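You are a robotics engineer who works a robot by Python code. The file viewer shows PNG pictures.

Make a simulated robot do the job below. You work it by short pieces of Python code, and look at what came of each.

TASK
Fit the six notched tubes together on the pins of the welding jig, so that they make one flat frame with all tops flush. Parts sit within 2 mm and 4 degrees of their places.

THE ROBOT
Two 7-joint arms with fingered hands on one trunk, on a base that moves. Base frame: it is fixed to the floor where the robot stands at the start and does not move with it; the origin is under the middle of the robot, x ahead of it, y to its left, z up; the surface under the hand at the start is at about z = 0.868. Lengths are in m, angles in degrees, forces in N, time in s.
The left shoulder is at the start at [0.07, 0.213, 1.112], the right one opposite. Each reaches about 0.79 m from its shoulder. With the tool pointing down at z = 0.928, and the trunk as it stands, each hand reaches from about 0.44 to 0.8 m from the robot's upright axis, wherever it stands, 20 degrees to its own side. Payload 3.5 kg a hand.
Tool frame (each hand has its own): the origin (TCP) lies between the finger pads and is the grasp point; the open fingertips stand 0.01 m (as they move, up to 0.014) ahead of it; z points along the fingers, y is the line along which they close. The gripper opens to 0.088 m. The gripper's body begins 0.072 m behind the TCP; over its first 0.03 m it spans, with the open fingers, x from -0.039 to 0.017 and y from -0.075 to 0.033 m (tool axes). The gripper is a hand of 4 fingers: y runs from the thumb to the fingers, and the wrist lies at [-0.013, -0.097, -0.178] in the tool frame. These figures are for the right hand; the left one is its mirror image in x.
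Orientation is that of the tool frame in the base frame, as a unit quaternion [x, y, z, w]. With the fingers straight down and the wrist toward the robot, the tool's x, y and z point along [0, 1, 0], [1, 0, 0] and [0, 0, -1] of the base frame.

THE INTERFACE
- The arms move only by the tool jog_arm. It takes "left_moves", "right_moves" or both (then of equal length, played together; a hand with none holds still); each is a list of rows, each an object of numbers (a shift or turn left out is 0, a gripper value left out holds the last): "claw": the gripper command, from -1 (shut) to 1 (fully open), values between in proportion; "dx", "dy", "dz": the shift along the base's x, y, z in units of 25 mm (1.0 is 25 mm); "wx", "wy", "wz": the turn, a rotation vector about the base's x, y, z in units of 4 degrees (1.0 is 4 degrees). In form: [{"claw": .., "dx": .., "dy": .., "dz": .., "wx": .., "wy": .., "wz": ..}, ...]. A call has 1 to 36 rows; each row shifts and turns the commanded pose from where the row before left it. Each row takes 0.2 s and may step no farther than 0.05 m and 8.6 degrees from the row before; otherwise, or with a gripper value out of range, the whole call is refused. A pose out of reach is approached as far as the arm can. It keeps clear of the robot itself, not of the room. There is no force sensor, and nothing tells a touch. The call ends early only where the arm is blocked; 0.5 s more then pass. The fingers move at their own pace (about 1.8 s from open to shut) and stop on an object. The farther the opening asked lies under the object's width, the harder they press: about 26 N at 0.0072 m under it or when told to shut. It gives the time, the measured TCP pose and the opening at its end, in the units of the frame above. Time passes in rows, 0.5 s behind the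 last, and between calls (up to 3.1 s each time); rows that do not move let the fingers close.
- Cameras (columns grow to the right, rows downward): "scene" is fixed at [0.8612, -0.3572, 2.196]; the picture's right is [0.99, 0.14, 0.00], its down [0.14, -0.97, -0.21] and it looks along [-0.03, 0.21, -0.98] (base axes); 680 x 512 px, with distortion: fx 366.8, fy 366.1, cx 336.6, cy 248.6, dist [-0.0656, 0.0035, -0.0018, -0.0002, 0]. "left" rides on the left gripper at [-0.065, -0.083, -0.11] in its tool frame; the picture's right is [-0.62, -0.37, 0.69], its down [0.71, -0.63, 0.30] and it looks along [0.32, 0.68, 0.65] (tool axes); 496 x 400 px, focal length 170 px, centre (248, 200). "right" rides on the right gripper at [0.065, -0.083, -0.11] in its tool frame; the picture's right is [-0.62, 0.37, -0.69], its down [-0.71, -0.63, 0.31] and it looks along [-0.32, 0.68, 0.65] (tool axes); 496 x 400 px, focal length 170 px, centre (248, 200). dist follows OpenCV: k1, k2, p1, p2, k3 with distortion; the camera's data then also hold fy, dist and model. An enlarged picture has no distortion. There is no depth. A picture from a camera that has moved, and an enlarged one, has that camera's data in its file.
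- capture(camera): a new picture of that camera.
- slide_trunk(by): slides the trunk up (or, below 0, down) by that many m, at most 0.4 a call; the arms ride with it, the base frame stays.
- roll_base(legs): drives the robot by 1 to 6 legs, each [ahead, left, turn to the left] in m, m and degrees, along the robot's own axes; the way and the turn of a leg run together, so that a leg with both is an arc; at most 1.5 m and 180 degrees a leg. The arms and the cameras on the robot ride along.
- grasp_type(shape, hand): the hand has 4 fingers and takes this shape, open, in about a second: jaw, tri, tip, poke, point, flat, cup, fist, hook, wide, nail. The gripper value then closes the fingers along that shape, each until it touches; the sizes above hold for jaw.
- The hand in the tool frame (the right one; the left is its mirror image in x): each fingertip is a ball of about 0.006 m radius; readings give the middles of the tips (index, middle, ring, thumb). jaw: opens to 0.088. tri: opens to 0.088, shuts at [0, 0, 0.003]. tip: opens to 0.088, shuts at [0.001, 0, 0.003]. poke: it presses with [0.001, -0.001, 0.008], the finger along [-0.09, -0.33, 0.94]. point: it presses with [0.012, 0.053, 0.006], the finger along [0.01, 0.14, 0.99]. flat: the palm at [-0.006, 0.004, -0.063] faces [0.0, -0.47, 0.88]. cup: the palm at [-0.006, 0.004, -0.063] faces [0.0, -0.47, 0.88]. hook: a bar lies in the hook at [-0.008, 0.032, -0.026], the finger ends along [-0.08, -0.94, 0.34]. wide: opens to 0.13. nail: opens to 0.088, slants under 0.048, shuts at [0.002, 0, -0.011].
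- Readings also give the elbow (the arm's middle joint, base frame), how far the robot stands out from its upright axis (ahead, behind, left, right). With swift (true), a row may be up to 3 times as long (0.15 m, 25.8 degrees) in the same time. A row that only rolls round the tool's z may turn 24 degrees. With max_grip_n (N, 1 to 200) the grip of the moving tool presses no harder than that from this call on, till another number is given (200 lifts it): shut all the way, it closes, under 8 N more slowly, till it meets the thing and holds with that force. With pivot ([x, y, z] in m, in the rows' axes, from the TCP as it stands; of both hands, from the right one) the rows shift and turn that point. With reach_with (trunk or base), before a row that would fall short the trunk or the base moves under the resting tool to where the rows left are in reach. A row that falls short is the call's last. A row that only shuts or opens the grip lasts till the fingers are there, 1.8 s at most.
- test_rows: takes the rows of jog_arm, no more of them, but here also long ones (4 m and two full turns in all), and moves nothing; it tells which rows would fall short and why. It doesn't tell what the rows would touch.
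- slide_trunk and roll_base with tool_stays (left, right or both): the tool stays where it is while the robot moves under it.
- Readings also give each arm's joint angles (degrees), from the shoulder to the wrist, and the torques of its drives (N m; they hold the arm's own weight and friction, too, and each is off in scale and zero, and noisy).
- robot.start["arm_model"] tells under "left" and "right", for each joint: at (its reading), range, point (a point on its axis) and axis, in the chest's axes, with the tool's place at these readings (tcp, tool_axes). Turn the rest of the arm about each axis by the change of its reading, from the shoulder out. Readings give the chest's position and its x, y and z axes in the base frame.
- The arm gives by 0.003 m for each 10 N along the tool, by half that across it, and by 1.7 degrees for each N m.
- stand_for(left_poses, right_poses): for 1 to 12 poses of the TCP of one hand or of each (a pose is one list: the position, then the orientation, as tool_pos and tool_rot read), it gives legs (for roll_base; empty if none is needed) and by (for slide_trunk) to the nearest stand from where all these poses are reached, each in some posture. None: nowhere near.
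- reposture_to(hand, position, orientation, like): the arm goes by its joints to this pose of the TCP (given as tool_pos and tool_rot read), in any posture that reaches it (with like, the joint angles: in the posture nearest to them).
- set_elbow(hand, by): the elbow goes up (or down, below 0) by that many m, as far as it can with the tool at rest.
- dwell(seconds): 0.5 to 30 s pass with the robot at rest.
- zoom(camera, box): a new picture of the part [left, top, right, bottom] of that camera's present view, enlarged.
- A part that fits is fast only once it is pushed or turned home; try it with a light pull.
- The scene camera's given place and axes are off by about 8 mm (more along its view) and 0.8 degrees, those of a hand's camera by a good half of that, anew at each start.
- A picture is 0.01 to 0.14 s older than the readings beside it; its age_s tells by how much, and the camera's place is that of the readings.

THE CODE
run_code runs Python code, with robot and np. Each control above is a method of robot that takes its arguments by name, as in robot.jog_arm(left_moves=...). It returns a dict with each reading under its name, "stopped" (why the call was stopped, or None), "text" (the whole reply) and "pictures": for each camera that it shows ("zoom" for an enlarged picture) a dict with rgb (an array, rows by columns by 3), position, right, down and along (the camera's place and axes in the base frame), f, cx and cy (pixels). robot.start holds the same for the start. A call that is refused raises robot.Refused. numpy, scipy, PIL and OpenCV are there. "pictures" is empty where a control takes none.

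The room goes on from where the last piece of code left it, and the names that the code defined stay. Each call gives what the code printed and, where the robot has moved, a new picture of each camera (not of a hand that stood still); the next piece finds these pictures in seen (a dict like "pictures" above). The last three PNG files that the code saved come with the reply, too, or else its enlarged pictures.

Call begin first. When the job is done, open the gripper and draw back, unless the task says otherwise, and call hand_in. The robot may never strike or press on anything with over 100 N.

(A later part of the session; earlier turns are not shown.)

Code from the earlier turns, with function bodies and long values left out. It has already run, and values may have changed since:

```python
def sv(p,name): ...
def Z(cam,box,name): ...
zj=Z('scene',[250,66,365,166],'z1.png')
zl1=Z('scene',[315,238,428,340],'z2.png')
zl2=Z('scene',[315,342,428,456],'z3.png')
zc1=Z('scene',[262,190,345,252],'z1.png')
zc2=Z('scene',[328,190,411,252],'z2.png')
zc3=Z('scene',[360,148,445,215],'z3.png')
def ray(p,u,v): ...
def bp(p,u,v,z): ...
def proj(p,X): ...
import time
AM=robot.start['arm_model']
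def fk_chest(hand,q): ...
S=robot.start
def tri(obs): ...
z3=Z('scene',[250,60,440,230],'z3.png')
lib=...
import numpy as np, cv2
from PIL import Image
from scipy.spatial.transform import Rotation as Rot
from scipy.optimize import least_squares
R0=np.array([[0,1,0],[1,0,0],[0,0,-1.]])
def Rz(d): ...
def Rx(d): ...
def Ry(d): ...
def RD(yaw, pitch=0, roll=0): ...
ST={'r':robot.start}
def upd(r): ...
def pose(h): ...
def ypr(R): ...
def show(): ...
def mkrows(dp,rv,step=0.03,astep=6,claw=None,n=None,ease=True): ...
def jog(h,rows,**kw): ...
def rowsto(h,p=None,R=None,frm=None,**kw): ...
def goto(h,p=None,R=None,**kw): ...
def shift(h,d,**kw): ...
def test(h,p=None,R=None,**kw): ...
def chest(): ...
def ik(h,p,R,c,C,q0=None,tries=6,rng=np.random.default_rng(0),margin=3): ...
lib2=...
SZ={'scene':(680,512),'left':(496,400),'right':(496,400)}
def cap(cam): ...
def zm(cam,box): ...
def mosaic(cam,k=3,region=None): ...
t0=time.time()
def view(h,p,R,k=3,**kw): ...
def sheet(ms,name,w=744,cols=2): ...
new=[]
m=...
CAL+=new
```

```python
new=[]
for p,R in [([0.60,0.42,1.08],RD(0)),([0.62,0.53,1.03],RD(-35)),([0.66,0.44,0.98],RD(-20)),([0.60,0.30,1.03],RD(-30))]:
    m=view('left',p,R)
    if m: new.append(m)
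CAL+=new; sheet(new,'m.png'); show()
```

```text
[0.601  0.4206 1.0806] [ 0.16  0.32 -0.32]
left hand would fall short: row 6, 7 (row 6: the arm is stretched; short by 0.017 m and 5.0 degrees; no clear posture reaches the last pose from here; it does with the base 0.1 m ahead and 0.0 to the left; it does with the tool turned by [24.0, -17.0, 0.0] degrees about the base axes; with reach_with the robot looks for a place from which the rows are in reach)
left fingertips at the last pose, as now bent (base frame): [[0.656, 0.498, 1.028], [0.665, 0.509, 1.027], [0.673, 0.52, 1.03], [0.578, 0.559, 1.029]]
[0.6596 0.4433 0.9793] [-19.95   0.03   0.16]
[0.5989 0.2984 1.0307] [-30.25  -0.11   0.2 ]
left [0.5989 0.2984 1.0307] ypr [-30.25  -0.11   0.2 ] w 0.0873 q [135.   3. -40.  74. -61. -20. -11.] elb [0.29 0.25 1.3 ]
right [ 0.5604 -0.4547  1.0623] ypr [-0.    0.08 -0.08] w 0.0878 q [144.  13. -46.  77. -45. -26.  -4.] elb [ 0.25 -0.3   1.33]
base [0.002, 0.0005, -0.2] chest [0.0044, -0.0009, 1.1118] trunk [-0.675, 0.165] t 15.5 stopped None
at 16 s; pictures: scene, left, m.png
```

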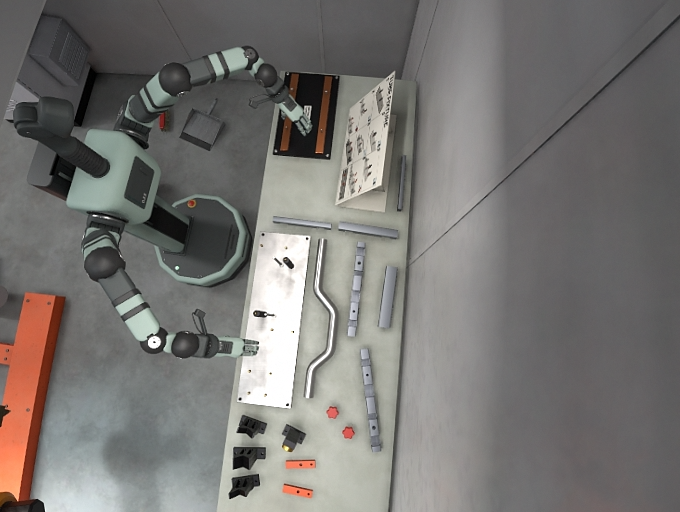

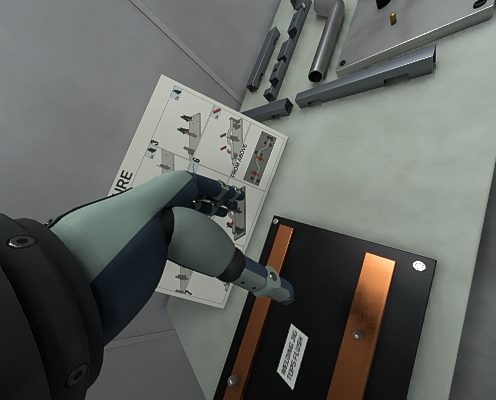

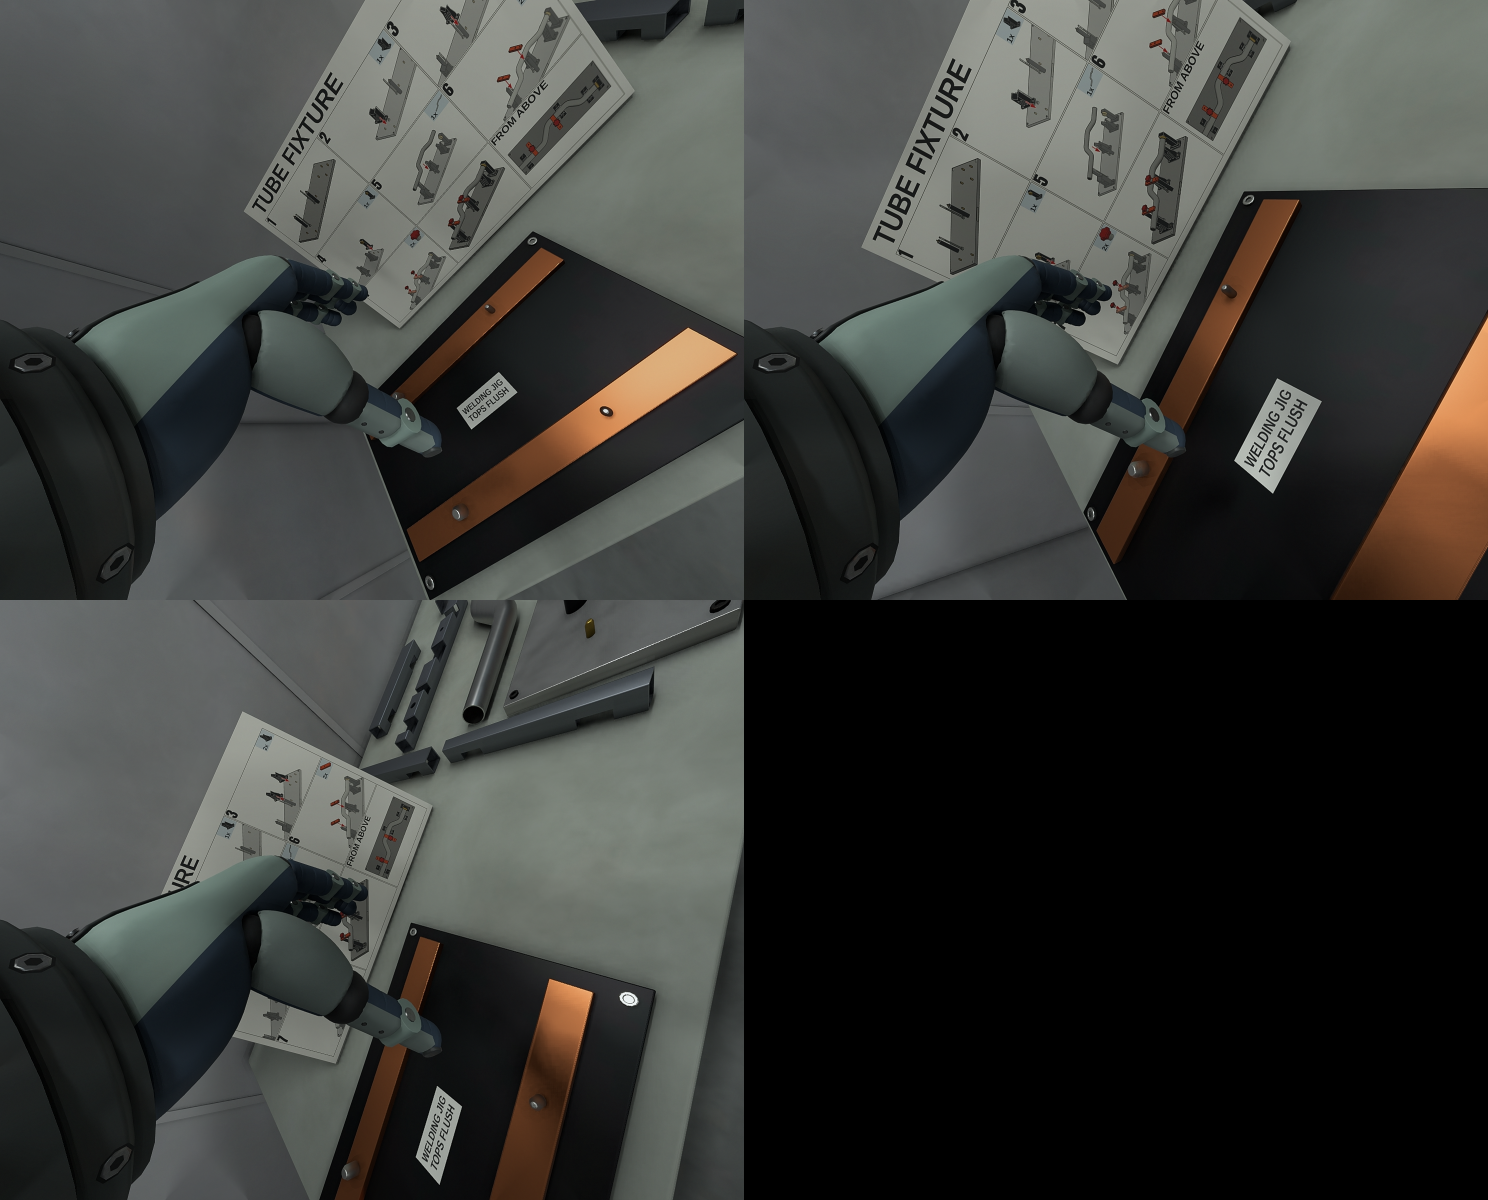

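```python
def H(d,ox=0,oy=0,s=2): return {k:((v[0]-ox+.5)*s,(v[1]-oy+.5)*s) for k,v in d.items()}
O=[(CAL[0],H(dict(b_fr=(1162,297),b_nl=(915,1161),L_tl=(973,720),L_tr=(1086,620),L_br=(1142,661),L_bl=(1016,767),F_r_o=(1192,302),F_r_i=(1260,314),N_l_i=(850,1026),N_l_o=(888,1107),p_fs=(1052,457),p_ns=(1453,655),p_nb=(991,976),p_fb=(815,706),s_tl=(444,259),s_bl=(820,562)),s=1)),
(CAL[1],H(dict(b_fr=(461,182),b_nr=(643,263),b_nl=(352,511),L_tl=(388,348),L_tr=(423,309),L_br=(438,321),L_bl=(398,364),F_r_o=(470,187),F_r_i=(483,193),N_r_i=(575,235),N_r_o=(611,251),p_ns=(498,319),s_tl=(189,164),s_br=(556,36)))),
(CAL[2],H(dict(b_nr=(1281,121),b_nl=(1209,468),b_fr=(1140,176),L_tl=(1148,301),L_tr=(1163,252),L_br=(1180,249),L_bl=(1167,302),N_r_i=(1231,139),N_r_o=(1259,128),p_nb=(1184,355),p_ns=(1223,193),s_tl=(897,234),s_tr=(997,16),s_br=(1151,99)),744)),
(CAL[3],H(dict(b_fr=(456,804),b_nr=(549,971),L_tr=(385,922),L_br=(388,940),L_bl=(352,962),N_r_i=(513,917),N_r_o=(530,948),F_r_o=(458,813),F_r_i=(466,828),s_tl=(199,718),s_bl=(341,866),s_br=(631,630)),0,600)),
(CAL[4],H(dict(b_fr=(532,241),b_nl=(429,582),L_tl=(457,408),L_tr=(499,372),L_br=(518,389),L_bl=(472,429),N_r_i=(688,328),N_r_o=(736,353),N_l_i=(407,529),N_l_o=(419,561),F_r_o=(543,248),F_r_i=(563,260),p_ns=(606,411),p_nb=(457,514),s_tl=(244,211),s_bl=(399,328),s_br=(634,92)))),
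(CAL[5],H(dict(b_fr=(1248,200),b_fl=(1091,513),L_tl=(1234,460),L_tr=(1277,379),L_br=(1321,401),L_bl=(1273,493),F_r_o=(1264,199),F_r_i=(1299,200),s_tl=(861,247),s_bl=(1117,363),s_br=(1289,43),p_fb=(1133,469)),744)),
(CAL[6],H(dict(b_fr=(413,932),b_nr=(628,999),L_tl=(416,1159),L_tr=(437,1086),L_br=(462,1106),L_bl=(439,1184),N_r_i=(550,979),N_r_o=(593,993),F_r_o=(421,937),F_r_i=(439,942),s_tr=(242,712),s_br=(433,805),s_bl=(335,1063)),0,600))]
zj['cam']='scene'; z3['cam']='scene'
OS=[(zj,H(dict(b_nl=(240,43),b_fl=(487,62),b_fr=(442,459),b_nr=(183,437),L_tl=(362,209),L_tr=(352,288),L_br=(317,285),L_bl=(327,206),N_r_o=(206,431),N_r_i=(243,433),F_r_i=(383,446),F_r_o=(419,449),N_l_o=(261,43),N_l_i=(297,45),p_nb=(262,118),p_fb=(435,132),p_ns=(236,315),p_fs=(412,330)),s=1)),
(z3,H(dict(s_tl=(490,36),s_tr=(443,378),s_br=(310,440),s_bl=(352,152)),s=1))]
def camT(p):
    R=np.array([p['right'],p['down'],p['along']],float).T; U,_,V=np.linalg.svd(R); return U@V,np.array(p['position'],float)
def withT(p,R,t):
    q=dict(p); q.update(position=t,right=R[:,0],down=R[:,1],along=R[:,2]); return q
def corr(p,e):
    R,t=camT(p); return withT(p,R@Rot.from_rotvec(e[3:6]).as_matrix(),t+R@e[:3])
names=sorted({k for _,d in O+OS for k in d})
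X0=np.array([tri([(p,*d[n]) for p,d in O+OS if n in d])[0] for n in names])
def res(x):
    eL=x[:6];eS=x[6:12];ev=x[12:12+6*len(O)].reshape(-1,6);X=x[12+6*len(O):].reshape(-1,3)
    r=[eL/np.r_[[.004]*3,[.01]*3],eS/np.r_[[.008,.008,.015],[.014]*3],(ev/np.r_[[.001]*3,[.002]*3]).ravel()]
    for i,(p,d) in enumerate(O+OS):
        q=corr(corr(p,eL),ev[i]) if i<len(O) else corr(p,eS)
        r.append((proj(q,X[[names.index(n) for n in d]])-np.array(list(d.values()))).ravel()/1.0)
    return np.concatenate(r)
o=least_squares(res,np.r_[np.zeros(12+6*len(O)),X0.ravel()],x_scale=0.001,loss='soft_l1')
x=o.x;print('rms',np.sqrt(np.mean(o.fun**2)));print(x[:6],x[6:12]);print(x[12:12+6*len(O)].reshape(-1,6))
PT=dict(zip(names,x[12+6*len(O):].reshape(-1,3)))
for n in names: print(n,PT[n])
EC={'left':x[:6].copy(),'scene':x[6:12].copy(),'right':np.zeros(6)}
for i,m in enumerate(CAL): m['ev']=x[12+6*i:18+6*i].copy()
```

```text
rms 0.9404297247987012
[-0.0006 -0.0007  0.0015  0.0077 -0.0009 -0.0095] [-0.0053 -0.0004 -0.0025 -0.0071 -0.0106  0.0057]
[[ 0.     -0.0002  0.0005 -0.0004 -0.      0.0003]
 [-0.0003  0.0006  0.0002  0.0033 -0.0003 -0.0007]
 [-0.0002 -0.0003 -0.0005 -0.     -0.0006  0.0005]
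 [ 0.0002 -0.0005  0.      0.0004 -0.0009  0.0016]
 [ 0.0001  0.0008 -0.0006 -0.0012  0.0011 -0.0007]
 [-0.     -0.0001 -0.     -0.0006  0.0012 -0.0004]
 [ 0.0001 -0.0001  0.0005  0.0001 -0.0003 -0.0005]]
F_r_i [0.6673 0.2803 0.8711]
F_r_o [0.6956 0.2813 0.8701]
L_bl [0.5885 0.4872 0.8614]
L_br [0.5918 0.417  0.8618]
L_tl [0.6166 0.4888 0.8616]
L_tr [0.6196 0.419  0.8602]
N_l_i [0.5418 0.627  0.8683]
N_l_o [0.5119 0.6242 0.8698]
N_r_i [0.5556 0.2765 0.8701]
N_r_o [0.5273 0.2751 0.8699]
b_fl [0.6997 0.6346 0.8642]
b_fr [0.7143 0.2794 0.8653]
b_nl [0.4935 0.6272 0.8628]
b_nr [0.5086 0.271  0.8647]
p_fb [0.67   0.5474 0.8875]
p_fs [0.6774 0.3729 0.8881]
p_nb [0.5299 0.5416 0.8885]
p_ns [0.5372 0.3669 0.888 ]
s_bl [0.7724 0.4996 0.8567]
s_br [0.773  0.0812 0.855 ]
s_tl [0.9236 0.5007 1.1156]
s_tr [0.9191 0.0832 1.1165]
at 16 s; pictures: none, as the robot has not moved
```

```python
def camc(p):
    return corr(p,EC[p['cam']])
def look(cam,X,k=6):
    b=cap(cam); b['cam']=cam; u,v=proj(camc(b),X); W,Hh=SZ[cam]
    if cam=='scene':
        xn,yn=(u-b['cx'])/b['f'],(v-b['cy'])/b['f']; r2=xn*xn+yn*yn; s=1-0.0656*r2; u=b['cx']+b['f']*xn*s; v=b['cy']+b['f']*yn*s
    w,h=W/k,Hh/k; x0=np.clip(u-w/2,0,W-w); y0=np.clip(v-h/2,0,Hh-h)
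    p=zm(cam,[x0,y0,x0+w,y0+h]); p['cam']=cam
    if cam!='scene': p['tool']=pose(cam)
    return p
a=[look('left',PT['p_ns']-[0,0,.008])]
m=view('left',[0.58,0.12,0.95],RD(-30)); CAL.append(m)
a+=[look('left',[0.56,0.0,0.865],5),look('left',[0.75,0,0.865],5),look('left',[0.9,-0.08,0.865],6)]
sheet(a,'z1.png',w=700); sv(m,'m.png'); show()
```

```text
[0.5791 0.1181 0.9492] [-30.15  -0.03  -0.41]
left [0.5791 0.1181 0.9492] ypr [-30.15  -0.03  -0.41] w 0.0873 q [139. -12. -12.  96. -33.  -6. -12.] elb [0.28 0.16 1.31]
right [ 0.561  -0.4572  1.0624] ypr [0.   0.08 0.08] w 0.0878 q [144.  13. -46.  77. -45. -26.  -4.] elb [ 0.25 -0.3   1.33]
base [0.002, 0.0005, -0.2] chest [0.0045, -0.0016, 1.1117] trunk [-0.675, 0.165] t 17.6 stopped None
at 18 s; pictures: scene, left, z1.png, m.png
```

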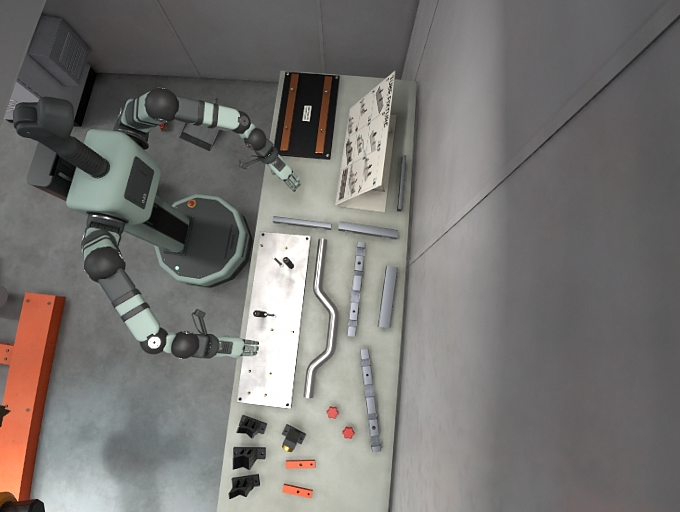

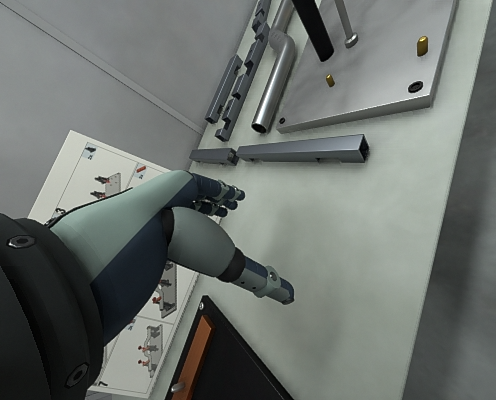

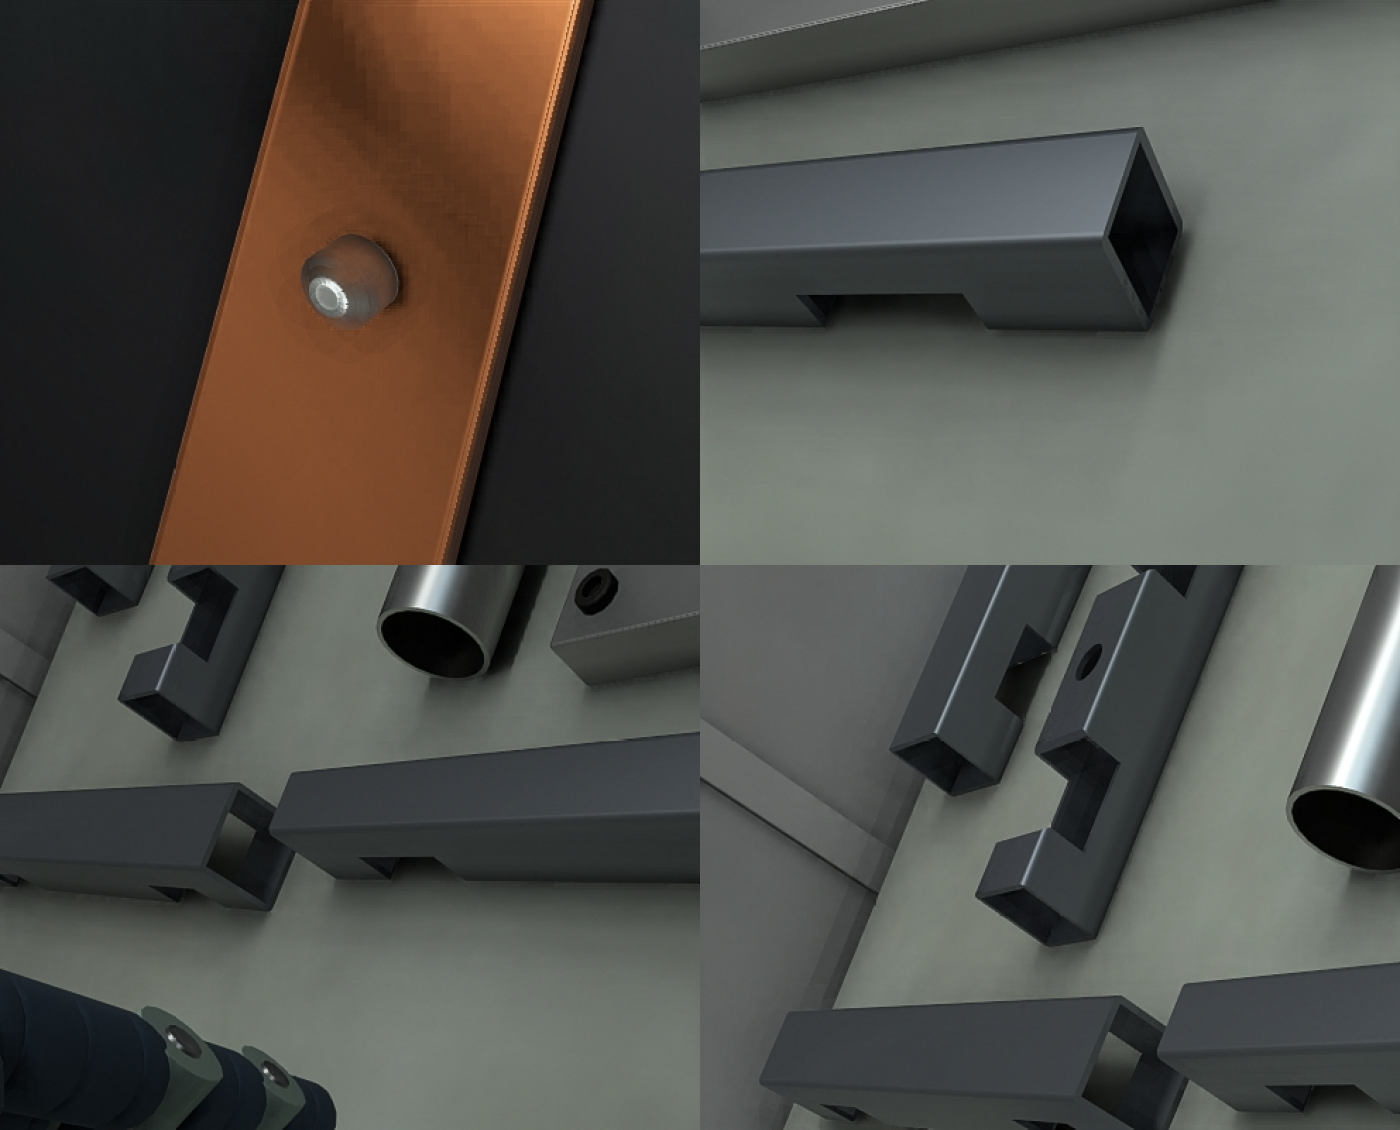

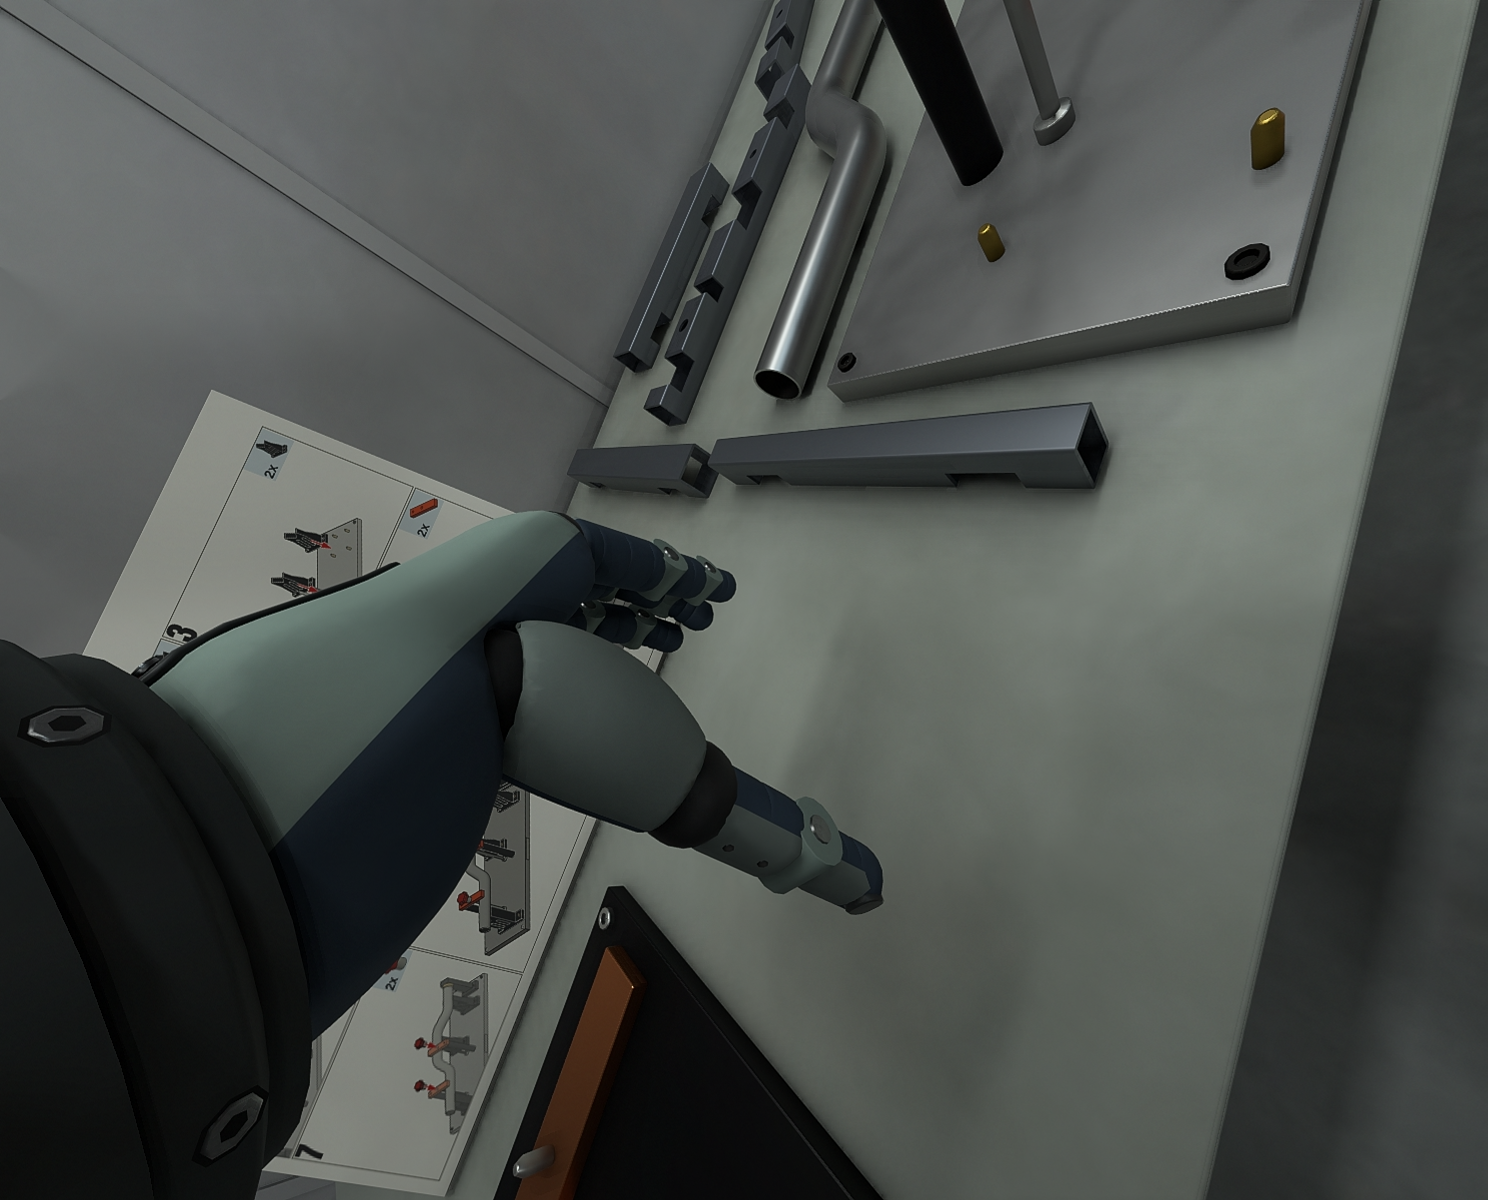

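```python
lib3=r'''
from scipy.ndimage import map_coordinates
import copy
def oR(o): return Rot.from_euler('ZYX',[o['yaw'],o['pit'],o['rol']],degrees=True).as_matrix()
def oT(o): return oR(o),np.array([o['x'],o['y'],o['z']])
def setT(o,R,t):
    o['yaw'],o['pit'],o['rol']=[float(a) for a in Rot.from_matrix(R).as_euler('ZYX',degrees=True)]; o['x'],o['y'],o['z']=[float(a) for a in t]
ex_,ey_,ez_=np.eye(3)
def circ(E,c,r,n=12,w=1):
    for i in range(n):
        a,b=2*np.pi*i/n,2*np.pi*(i+1)/n; rr=r/np.cos(np.pi/n)**0.67
        E.append((c[0]+rr*np.cos(a),c[1]+rr*np.sin(a),c[2],c[0]+rr*np.cos(b),c[1]+rr*np.sin(b),c[2],0,0,1,0,0,1,0,w))
def rect(E,x0,x1,y0,y1,z,w=1,rc=0,side=True):
    s=1 if side else 0
    E.append((x0,y0,z,x0,y1,z,0,0,1,-s,0,1-s,rc,w));E.append((x1,y0,z,x1,y1,z,0,0,1,s,0,1-s,rc,w))
    E.append((x0,y0,z,x1,y0,z,0,0,1,0,-s,1-s,rc,w));E.append((x0,y1,z,x1,y1,z,0,0,1,0,s,1-s,rc,w))
def geom(o):
    E=[];B=[]
    if o['kind']=='tube':
        L,W,Hh,D,s,rc=o['L']/2,o['W']/2,o['H']/2,o['D'],o['s'],o.get('rc',0.0015)
        N=[(o['n%d'%i]-o['w%d'%i]/2,o['n%d'%i]+o['w%d'%i]/2) for i in range(o['nn'])]
        xs=[-L]+[a for n in N for a in n]+[L]; zn=s*(Hh-D)
        for sy in (-1,1):
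            E.append((-L,sy*W,-s*Hh,L,sy*W,-s*Hh,0,sy,0,0,0,-s,rc,1))
            for i in range(0,len(xs),2): E.append((xs[i],sy*W,s*Hh,xs[i+1],sy*W,s*Hh,0,sy,0,0,0,s,rc,1))
            for a,b in N:
                E.append((a,sy*W,zn,b,sy*W,zn,0,sy,0,0,sy,0,0,1))
                E.append((a,sy*W,zn,a,sy*W,s*(Hh-rc),0,sy,0,0,sy,0,0,1));E.append((b,sy*W,zn,b,sy*W,s*(Hh-rc),0,sy,0,0,sy,0,0,1))
            for sx in (-1,1): E.append((sx*L,sy*W,-Hh+rc,sx*L,sy*W,Hh-rc,0,sy,0,sx,0,0,0,1))
        for sx in (-1,1):
            for sz in (-1,1): E.append((sx*L,-W+rc,sz*Hh,sx*L,W-rc,sz*Hh,0,0,sz,sx,0,0,0,1))
        for a,b in N:
            for xx in (a,b): E.append((xx,-W+rc,s*Hh,xx,W-rc,s*Hh,0,0,s,0,0,s,0,1))
        for i in range(o.get('nh',0)): circ(E,(o['h%d'%i],0,Hh),o['r%d'%i])
        B.append((-L,L,-W,W,min(-s*Hh,zn),max(-s*Hh,zn)))
        for i in range(0,len(xs),2): B.append((xs[i],xs[i+1],-W,W,-Hh,Hh))
    if o['kind']=='jig':
        # origin: middle between the bars, top of the bars
        for sx in (-1,1):
            rect(E,sx*o['sp']/2-o['bw']/2,sx*o['sp']/2+o['bw']/2,-o['bl']/2,o['bl']/2,0,rc=0.001)
            B.append((sx*o['sp']/2-o['bw']/2,sx*o['sp']/2+o['bw']/2,-o['bl']/2,o['bl']/2,-o['bh'],0))
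        rect(E,-o['lw']/2+o['lx'],o['lw']/2+o['lx'],-o['ll']/2+o['ly'],o['ll']/2+o['ly'],-o['lh'],side=False,w=1.5)
        rect(E,-o['pw']/2,o['pw']/2,-o['pl']/2,o['pl']/2,-o['bh'],rc=0.001)
        rect(E,-o['pw']/2,o['pw']/2,-o['pl']/2,o['pl']/2,-o['bh']-o['ph'],rc=0.0,w=0.0)
        B.append((-o['pw']/2,o['pw']/2,-o['pl']/2,o['pl']/2,-o['bh']-o['ph'],-o['bh']))
    return np.array(E,float),np.array(B,float)
def occl(P,c,objs,eps=0.0007):
    hid=np.zeros(len(P),bool)
    for o in objs.values():
        R,t=oT(o); _,B=geom(o); Pl=(P-t)@R; cl=(c-t)@R; d=cl-Pl; d=np.where(np.abs(d)<1e-9,1e-9,d)
        for b in B:
            lo=b[[0,2,4]]+eps; hi=b[[1,3,5]]-eps
            t0=(lo-Pl)/d; t1=(hi-Pl)/d; a=np.minimum(t0,t1).max(1); e=np.maximum(t0,t1).min(1)
            hid|=(a<e)&(e>0)&(a<1)
    return hid
def vcam(v,ev=None,ec=None):
    R,t=camT(v)
    for e in (EC[v['cam']] if ec is None else ec, v.get('ev',np.zeros(6)) if ev is None else ev):
        t=t+R@e[:3]; R=R@Rot.from_rotvec(e[3:]).as_matrix()
    return R,t
def pj(v,RT,P):
    Q=(P-RT[1])@RT[0]; z=np.maximum(Q[...,2],1e-4)
    return np.stack([v['cx']+v['f']*Q[...,0]/z,v['cy']+v['f']*Q[...,1]/z],-1)
HM={}
def masked(v,uv):
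    m=np.zeros(len(uv),bool)
    from matplotlib.path import Path
    nrm=np.stack([(uv[:,0]-v['cx'])/v['f'],(uv[:,1]-v['cy'])/v['f']],1)
    for poly in HM.get(v.get('hm',v['cam']),[]): m|=inpoly(nrm,poly)
    for poly in v.get('masks',[]): m|=inpoly(uv,poly)
    return m
def inpoly(pts,poly):
    poly=np.array(poly,float); x,y=pts[:,0],pts[:,1]; c=np.zeros(len(pts),bool)
    for (x0,y0),(x1,y1) in zip(poly,np.roll(poly,-1,0)):
        if y0!=y1: c^=((y0>y)!=(y1>y))&(x<(x1-x0)*(y-y0)/(y1-y0)+x0)
    return c
def masked(v,uv):
    m=np.zeros(len(uv),bool)
    nrm=np.stack([(uv[:,0]-v['cx'])/v['f'],(uv[:,1]-v['cy'])/v['f']],1)
    for poly in HM.get(v.get('hm',v['cam']),[]): m|=inpoly(nrm,poly)
    for poly in v.get('masks',[]): m|=inpoly(uv,poly)
    return m
def samples(v,objs,name,sp=5,interior=False):
    o=objs[name]; E,_=geom(o); R,t=oT(o); RT=vcam(v); c=RT[1]; cl=(c-t)@R; h,w=v['rgb'].shape[:2]
    idx=[];ts=[]
    for i,e in enumerate(E):
        if e[13]==0: continue
        Pw=np.linspace(e[:3],e[3:6],41)@R.T+t; zc=(Pw-c)@RT[0][:,2]; uv=pj(v,RT,Pw)
        dl=np.linalg.norm(np.diff(uv,axis=0),axis=1)*(zc[1:]>0.02)*(zc[:-1]>0.02); dl=np.minimum(dl,200); cs=np.r_[0,np.cumsum(dl)]
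        ss=sp*(1 if cs[-1]<25*sp else 2); n=int(cs[-1]/ss)
        if cs[-1]<1.5: continue
        n=max(n,1); tt=np.interp((np.arange(n)+.5)/n*cs[-1],cs,np.linspace(0,1,41)); idx+=[i]*n; ts+=list(tt)
    if not idx: return None
    idx=np.array(idx);ts=np.array(ts); e=E[idx]; Pl=e[:,:3]*(1-ts[:,None])+e[:,3:6]*ts[:,None]
    vd=cl-Pl; vd/=np.linalg.norm(vd,axis=1)[:,None]; a=(vd*e[:,6:9]).sum(1); b=(vd*e[:,9:12]).sum(1)
    ok=(np.maximum(a,b)>0.08); sil=(a>0)!=(b>0); rc=e[:,12]
    d=e[:,3:6]-e[:,:3]; d/=np.linalg.norm(d,axis=1)[:,None]
    nn=np.cross(d,vd); nn/=np.linalg.norm(nn,axis=1)[:,None]+1e-12; bis=e[:,6:9]+e[:,9:12]; nn*=np.sign((nn*bis).sum(1)+1e-12)[:,None]
    off=np.where(sil[:,None],-bis*rc[:,None]+nn*rc[:,None],-bis*rc[:,None]*0.293)
    wt=e[:,13].copy(); inter=(~sil)&(rc>0)
    if interior: wt[inter]*=0.3
    else: ok&=~inter
    Pw=(Pl+off)@R.T+t; uv=pj(v,RT,Pw); ok&=((Pw-c)@RT[0][:,2]>0.02)&(uv[:,0]>4)&(uv[:,0]<w-4)&(uv[:,1]>4)&(uv[:,1]<h-4)
    ok&=~occl(Pl@R.T+t,c,objs)&~masked(v,uv)
    tg=pj(v,RT,Pw+d@R.T*1e-4)-uv; tg/=np.linalg.norm(tg,axis=1)[:,None]+1e-12
    if not ok.any(): return None
    return dict(name=name,idx=idx[ok],t=ts[ok],off=off[ok],uv=uv[ok],tg=tg[ok],w=wt[ok],mmpp=(np.linalg.norm(Pw-c,axis=1)/v['f'])[ok])
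def measure(v,s,rng,thr=0.012):
    if 'lg' not in v: v['lg']=cv2.GaussianBlur(np.log(v['rgb'].astype(np.float32)+25),(0,0),0.7)
    n=np.stack([-s['tg'][:,1],s['tg'][:,0]],1); k=np.arange(-rng-1,rng+1.01,0.5); a=np.array([-2,-1,0,1,2.])
    P=s['uv'][:,None,None,:]-0.5+n[:,None,None,:]*k[None,:,None,None]+s['tg'][:,None,None,:]*a[None,None,:,None]
    I=cv2.remap(v['lg'],P[...,0].reshape(len(n),-1).astype(np.float32),P[...,1].reshape(len(n),-1).astype(np.float32),cv2.INTER_LINEAR,borderMode=cv2.BORDER_REPLICATE).reshape(len(n),len(k),len(a),3).mean(2)
    g=np.linalg.norm(I[:,2:]-I[:,:-2],axis=2)/np.sqrt(3); kk=k[1:-1]
    pk=(g[:,1:-1]>=g[:,:-2])&(g[:,1:-1]>g[:,2:])&(g[:,1:-1]>thr)
    sc=np.where(pk,np.minimum(g[:,1:-1],0.15)**0.7*np.exp(-0.5*(kk[1:-1]/(0.6*rng))**2),0); j=sc.argmax(1)+1; ok=sc.max(1)>0; r=np.arange(len(n))
    den=g[r,j-1]-2*g[r,j]+g[r,j+1]; dd=kk[j]+0.5*np.clip(0.5*(g[r,j-1]-g[r,j+1])/np.where(np.abs(den)<1e-9,-1,den),-.5,.5)
    out={kx:(vx[ok] if isinstance(vx,np.ndarray) else vx) for kx,vx in s.items()}
    out['n']=n[ok]; out['q']=(s['uv']+n*dd[:,None])[ok]; out['w']=(s['w']*np.minimum(1,g[r,j]/0.04))[ok]
    return out
def fit(views,objs,free,use=None,vfree=(),cfree=(),rngs=(8,5,3,2),vsig=(0.001,0.002),pts=(),verbose=True,sp=5,interior=False,ties=None):
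    # free: {(obj,key):sigma}; vfree: indices of views with free pose; cfree: cameras with free mount
    keys=list(free); pri=np.array([objs[a][b] for a,b in keys]); sig=np.array([free[k] for k in keys],float)
    sc=np.array([0.3 if b in('yaw','pit','rol') else 0.001 for a,b in keys]+[0.001]*6*(len(vfree)+len(cfree)))
    for v in views: v.setdefault('ev',np.zeros(6))
    vs=np.r_[[vsig[0]]*3,[vsig[1]]*3]; nk=len(keys)
    def put(x):
        for (a,b),val in zip(keys,x): objs[a][b]=float(val)
        if ties: ties(objs)
        for j,i in enumerate(vfree):
            for ii in (i if isinstance(i,(list,tuple)) else [i]): views[ii]['ev']=x[nk+6*j:nk+6*j+6].copy()
        for j,c in enumerate(cfree): EC[c]=x[nk+6*(len(vfree)+j):nk+6*(len(vfree)+j)+6].copy()
    x=np.r_[pri,np.concatenate([views[i[0] if isinstance(i,(list,tuple)) else i]['ev'] for i in vfree]+[EC[c] for c in cfree]+[np.zeros(0)])]
    for rng in rngs:
        M=[]
        for vi,v in enumerate(views):
            for name in (v.get('use') or use or objs):
                if name not in objs or not rng: continue
                s=samples(v,objs,name,sp,interior)
                if s is not None:
                    s=measure(v,s,rng)
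                    if len(s['idx']): M.append((vi,s))
        def rs(x,raw=False):
            put(x); G={n:(geom(objs[n])[0],oT(objs[n])) for n in {s['name'] for _,s in M}}; C=[vcam(v) for v in views]; r=[]
            for vi,s in M:
                E,(R,t)=G[s['name']]; e=E[s['idx']]; P=(e[:,:3]*(1-s['t'][:,None])+e[:,3:6]*s['t'][:,None]+s['off'])@R.T+t
                d=((pj(views[vi],C[vi],P)-s['q'])*s['n']).sum(1); r.append(d if raw else d*np.sqrt(s['w']))
            if raw: return r
            r=np.concatenate(r+[np.zeros(0)]); s0=max(0.6,rng/4); r=s0*np.sign(r)*np.sqrt(np.log1p((r/s0)**2))/1.0
            r=[r]
            for vi,name,loc,uv in pts:
                R,t=oT(objs[name]); loc_=np.array(loc(objs[name]) if callable(loc) else loc,float); r.append((pj(views[vi],C[vi],R@loc_+t)-np.array(uv)-0.5)*(1.0 if not rng else 0.5))
            r.append((x[:nk]-pri)/sig)
            for j in range(len(vfree)): r.append(x[nk+6*j:nk+6*j+6]/vs*2)
            for j,c in enumerate(cfree): r.append(x[nk+6*(len(vfree)+j):nk+6*(len(vfree)+j)+6]/np.r_[[.005]*3,[.012]*3])
            return np.concatenate(r)
        o=least_squares(rs,x,x_scale=sc,max_nfev=12,diff_step=None); x=o.x; put(x)
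    try: sd=np.sqrt(np.diag(np.linalg.inv(o.jac.T@o.jac)))
    except Exception: sd=np.zeros(len(x))
    if verbose:
        r=rs(x,True); print(' '.join('v%d:%s n%d %.2f'%(vi,s['name'],len(d),np.median(np.abs(d))) for (vi,s),d in zip(M,r)))
        print('; '.join(('%s.%s=%.2f+-%.2f'%(a,b,x[i],sd[i]) if b in('yaw','pit','rol') else '%s.%s=%.1f+-%.1f'%(a,b,x[i]*1e3,sd[i]*1e3)) for i,(a,b) in enumerate(keys)))
    return M
def overlay(v,objs,use=None,crop=None,scale=1,gain=1.4,pts=(),auto=None):
    im=np.clip(v['rgb'].astype(float)*gain,0,255).astype(np.uint8); U=[]
    for name in (use or v.get('use') or objs):
        if name not in objs: continue
        s=samples(v,objs,name,sp=max(1.5,5/scale),interior=True)
        if s is not None: U.append((name,s['uv']))
    if auto:
        A=np.vstack([u for n,u in U if n in auto]); lo=np.maximum(A.min(0)-25,0).astype(int); hi=np.minimum(A.max(0)+25,im.shape[1::-1]).astype(int); crop=[lo[0],lo[1],hi[0],hi[1]]
    if crop is None: crop=[0,0,im.shape[1],im.shape[0]]
    im=cv2.resize(im[crop[1]:crop[3],crop[0]:crop[2]],None,fx=scale,fy=scale,interpolation=cv2.INTER_CUBIC)
    for name,uv in U:
        for p in (uv-crop[:2])*scale-0.5: cv2.circle(im,(int(p[0]*16),int(p[1]*16)),12,(0,255,0) if name=='jig' else (255,255,0) if name[0]=='r' else (255,0,255),-1,cv2.LINE_AA,4)
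    for P in pts:
        p=(pj(v,vcam(v),np.array(P))-crop[:2])*scale-0.5; cv2.drawMarker(im,(int(round(p[0])),int(round(p[1]))),(255,0,0),cv2.MARKER_CROSS,9,1)
    return im
def P6(n,st=0.02,sr=5): return {**{(n,k):st for k in 'xyz'},**{(n,k):sr for k in('yaw','pit','rol')}}
def P3(n,st=0.02,sr=5): return {(n,'x'):st,(n,'y'):st,(n,'yaw'):sr}
'''
open('lib3.py','w').write(lib3); exec(lib3)
hp=np.array([(0,620),(150,650),(210,615),(400,550),(520,500),(590,505),(745,560),(745,610),(690,660),(650,660),(720,735),(820,785),(890,860),(890,920),(840,925),(760,900),(640,845),(505,795),(440,930),(325,1050),(300,1200),(0,1200)],float)
HM['left']=[(hp-[744.2,600.15])/510.4]; HM['right']=[((hp-[744.2,600.15])/510.4)*[-1,1]]
OB={'jig':dict(kind='jig',x=0.604,y=0.453,z=0.870,yaw=2.4,pit=0,rol=0,sp=0.14,bw=0.0285,bl=0.35,bh=0.009,lh=0.009,lw=0.028,ll=0.07,lx=0,ly=0,pw=0.23,pl=0.38,ph=0.012)}
t0=time.time()
V=CAL[:7]+[zj]
fr={**P3('jig'),('jig','z'):0.01,**{('jig',k):0.005 for k in ('sp','bw','bl','bh','lh','lw','ll','lx','ly','pw','pl')}}
M=fit(V,OB,fr,vfree=range(7),cfree=['left','scene'],rngs=(6,4,2,2),sp=8)
print(time.time()-t0,EC)
sheet([overlay(CAL[0],OB,crop=[700,250,1488,1200]),overlay(CAL[1],OB,crop=[600,300,1388,1100]),overlay(zj,OB),overlay(CAL[6],OB,crop=[600,600,1388,1200])],'m.png',w=788)
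```

```text
v0:jig n317 0.12 v1:jig n169 0.21 v2:jig n137 0.13 v3:jig n84 0.20 v4:jig n253 0.08 v5:jig n202 0.14 v6:jig n208 0.10 v7:jig n125 0.27
jig.x=603.4+-0.8; jig.y=453.3+-0.7; jig.yaw=2.36+-0.12; jig.z=870.7+-3.8; jig.sp=140.3+-0.3; jig.bw=28.3+-0.1; jig.bl=348.8+-0.7; jig.bh=11.7+-0.1; jig.lh=10.9+-0.2; jig.lw=28.5+-0.1; jig.ll=70.6+-0.2; jig.lx=-0.1+-0.1; jig.ly=0.1+-0.1; jig.pw=230.3+-0.4; jig.pl=380.4+-0.7
10.113399744033813 {'left': array([ 0.0012,  0.0002,  0.0024,  0.0062, -0.0004, -0.0081]), 'scene': array([ 0.0018,  0.0018, -0.0025, -0.0064, -0.0154,  0.0062]), 'right': array([0., 0., 0., 0., 0., 0.])}
at 18 s; pictures: m.png
```

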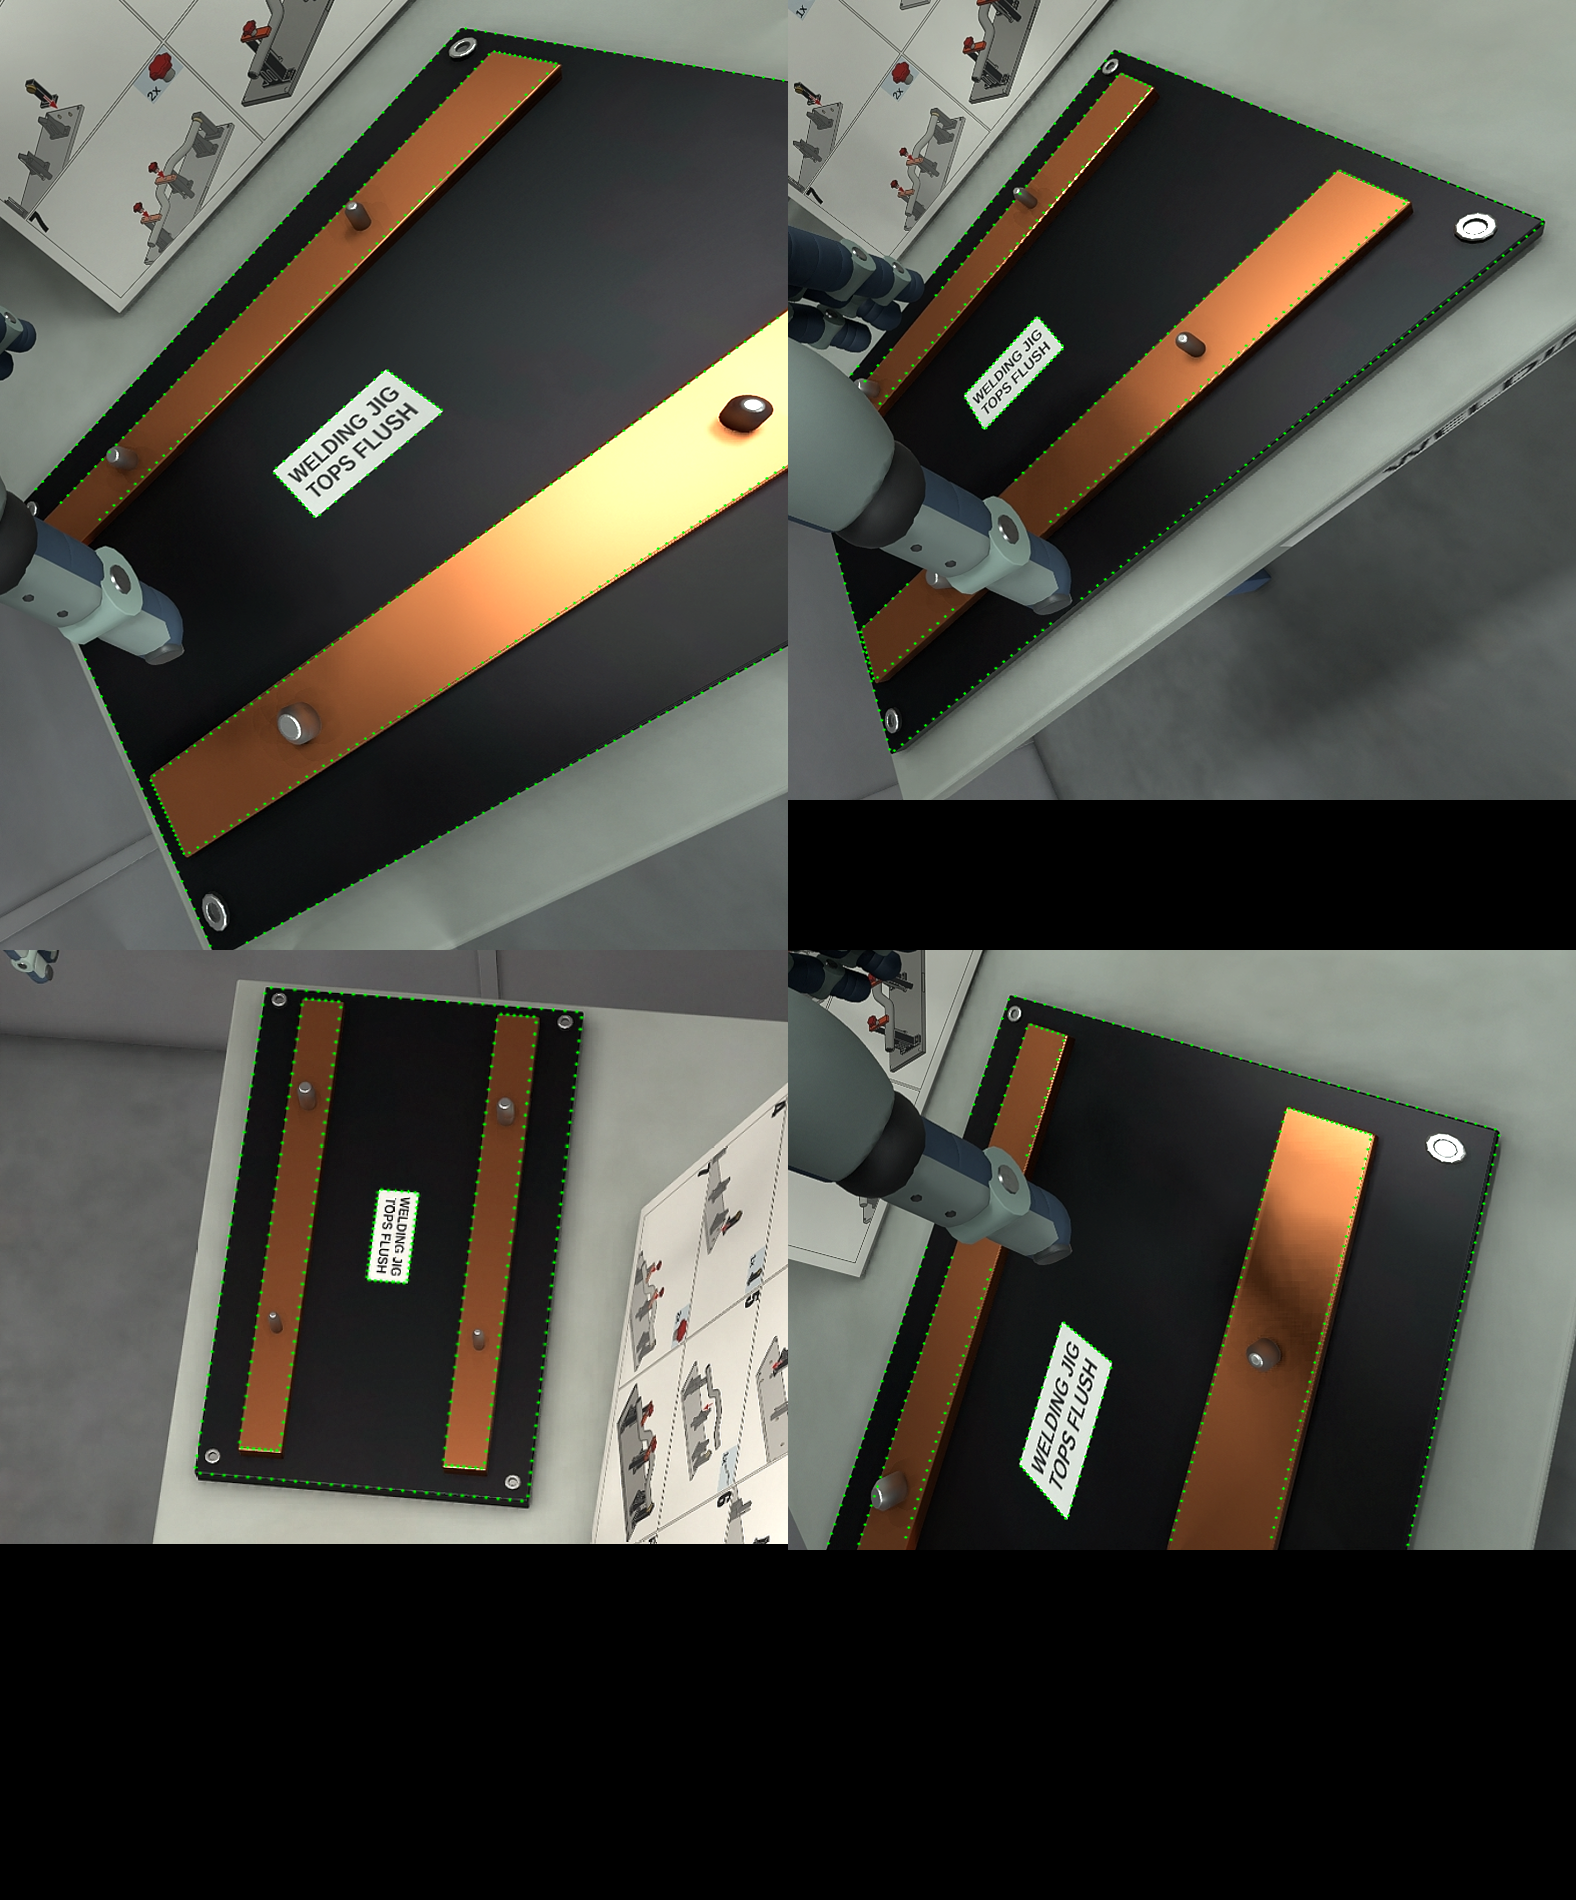

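```python
lib3=lib3.replace("v['lg']=cv2.GaussianBlur(np.log(v['rgb'].astype(np.float32)+25),(0,0),0.7)","v['lg']=cv2.GaussianBlur(v['rgb'].astype(np.float32),(0,0),0.7)")
lib3=lib3.replace("g=np.linalg.norm(I[:,2:]-I[:,:-2],axis=2)/np.sqrt(3); kk","g=np.linalg.norm(I[:,2:]-I[:,:-2],axis=2)/np.sqrt(3)/(I.mean((1,2))[:,None]+25); kk")
open('lib3.py','w').write(lib3); _hm=HM; exec(lib3); HM.update(_hm)
for v in CAL+[zj]: v.pop('lg',None)
SM=mosaic('scene',6,[262,145,420,460]); print(SM['rgb'].shape)
def bpv(v,u,w,z):
    R,t=vcam(v); d=R@np.array([(u+.5-v['cx'])/v['f'],(w+.5-v['cy'])/v['f'],1]); return t+d*(z-t[2])/d[2]
for p in (zl1,zl2,zc1,zc2,zc3): p['cam']='scene'
ZT=0.849; Ht=0.026
def mk(p,a,b,**kw):
    A=bpv(p,*a,ZT+Ht);B=bpv(p,*b,ZT+Ht); c=(A+B)/2; d=B-A; print(np.linalg.norm(d))
    return dict(kind='tube',x=c[0],y=c[1],z=ZT+Ht/2,yaw=np.degrees(np.arctan2(d[1],d[0])),pit=0,rol=0,H=Ht,D=Ht/2,**kw)
A=bpv(zl1,238,491,ZT+Ht);B=bpv(zl1,288,20,ZT+Ht);c=(A+B)/2;d=(B-A)/np.linalg.norm(B-A)
ss=[(bpv(zl1,*u,ZT+Ht)-c)@d for u in [(243,442),(246,410),(256,321),(262,264),(271,187),(273,163),(281,89),(285,47),(251,366),(277,124)]];print(np.array(ss))
rail=dict(L=0.342,W=0.028,s=1,nn=4,nh=2,h0=ss[8],h1=ss[9],r0=0.0045,r1=0.006)
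for i in range(4): rail['n%d'%i]=(ss[2*i]+ss[2*i+1])/2; rail['w%d'%i]=ss[2*i+1]-ss[2*i]
OB['r1']=mk(zl1,(238,491),(288,20),**rail); OB['r2']=mk(zl2,(304,30),(362,490),**rail)
cr=dict(L=0.222,s=-1,nn=2,n0=-0.07,n1=0.07,w0=0.03,w1=0.03)
OB['c1']=mk(zc1,(90.5,236.5),(567.5,296),W=0.02,**cr); OB['c2']=mk(zc2,(89.5,289.5),(570.5,362.5),W=0.029,**cr)
OB['c3']=mk(zc3,(318,467.5),(354,59),W=0.015,**cr); OB['c4']=mk(zl1,(401.5,448.5),(441,142),W=0.039,**cr)
Image.fromarray(overlay(SM,OB)).save('m.png'); Image.fromarray(overlay(CAL[7],OB,crop=[540,0,1140,520],scale=2)).save('z1.png')
```

```text
(1925, 990, 3)
[-0.1372 -0.1148 -0.0517 -0.0106  0.0458  0.0635  0.1188  0.1506 -0.0838  0.0925]
0.3423695584085763
0.34399873118926044
0.22163141488446164
0.22094302094445778
0.2208242608132145
0.22166059740514335
at 18 s; pictures: m.png, z1.png
```

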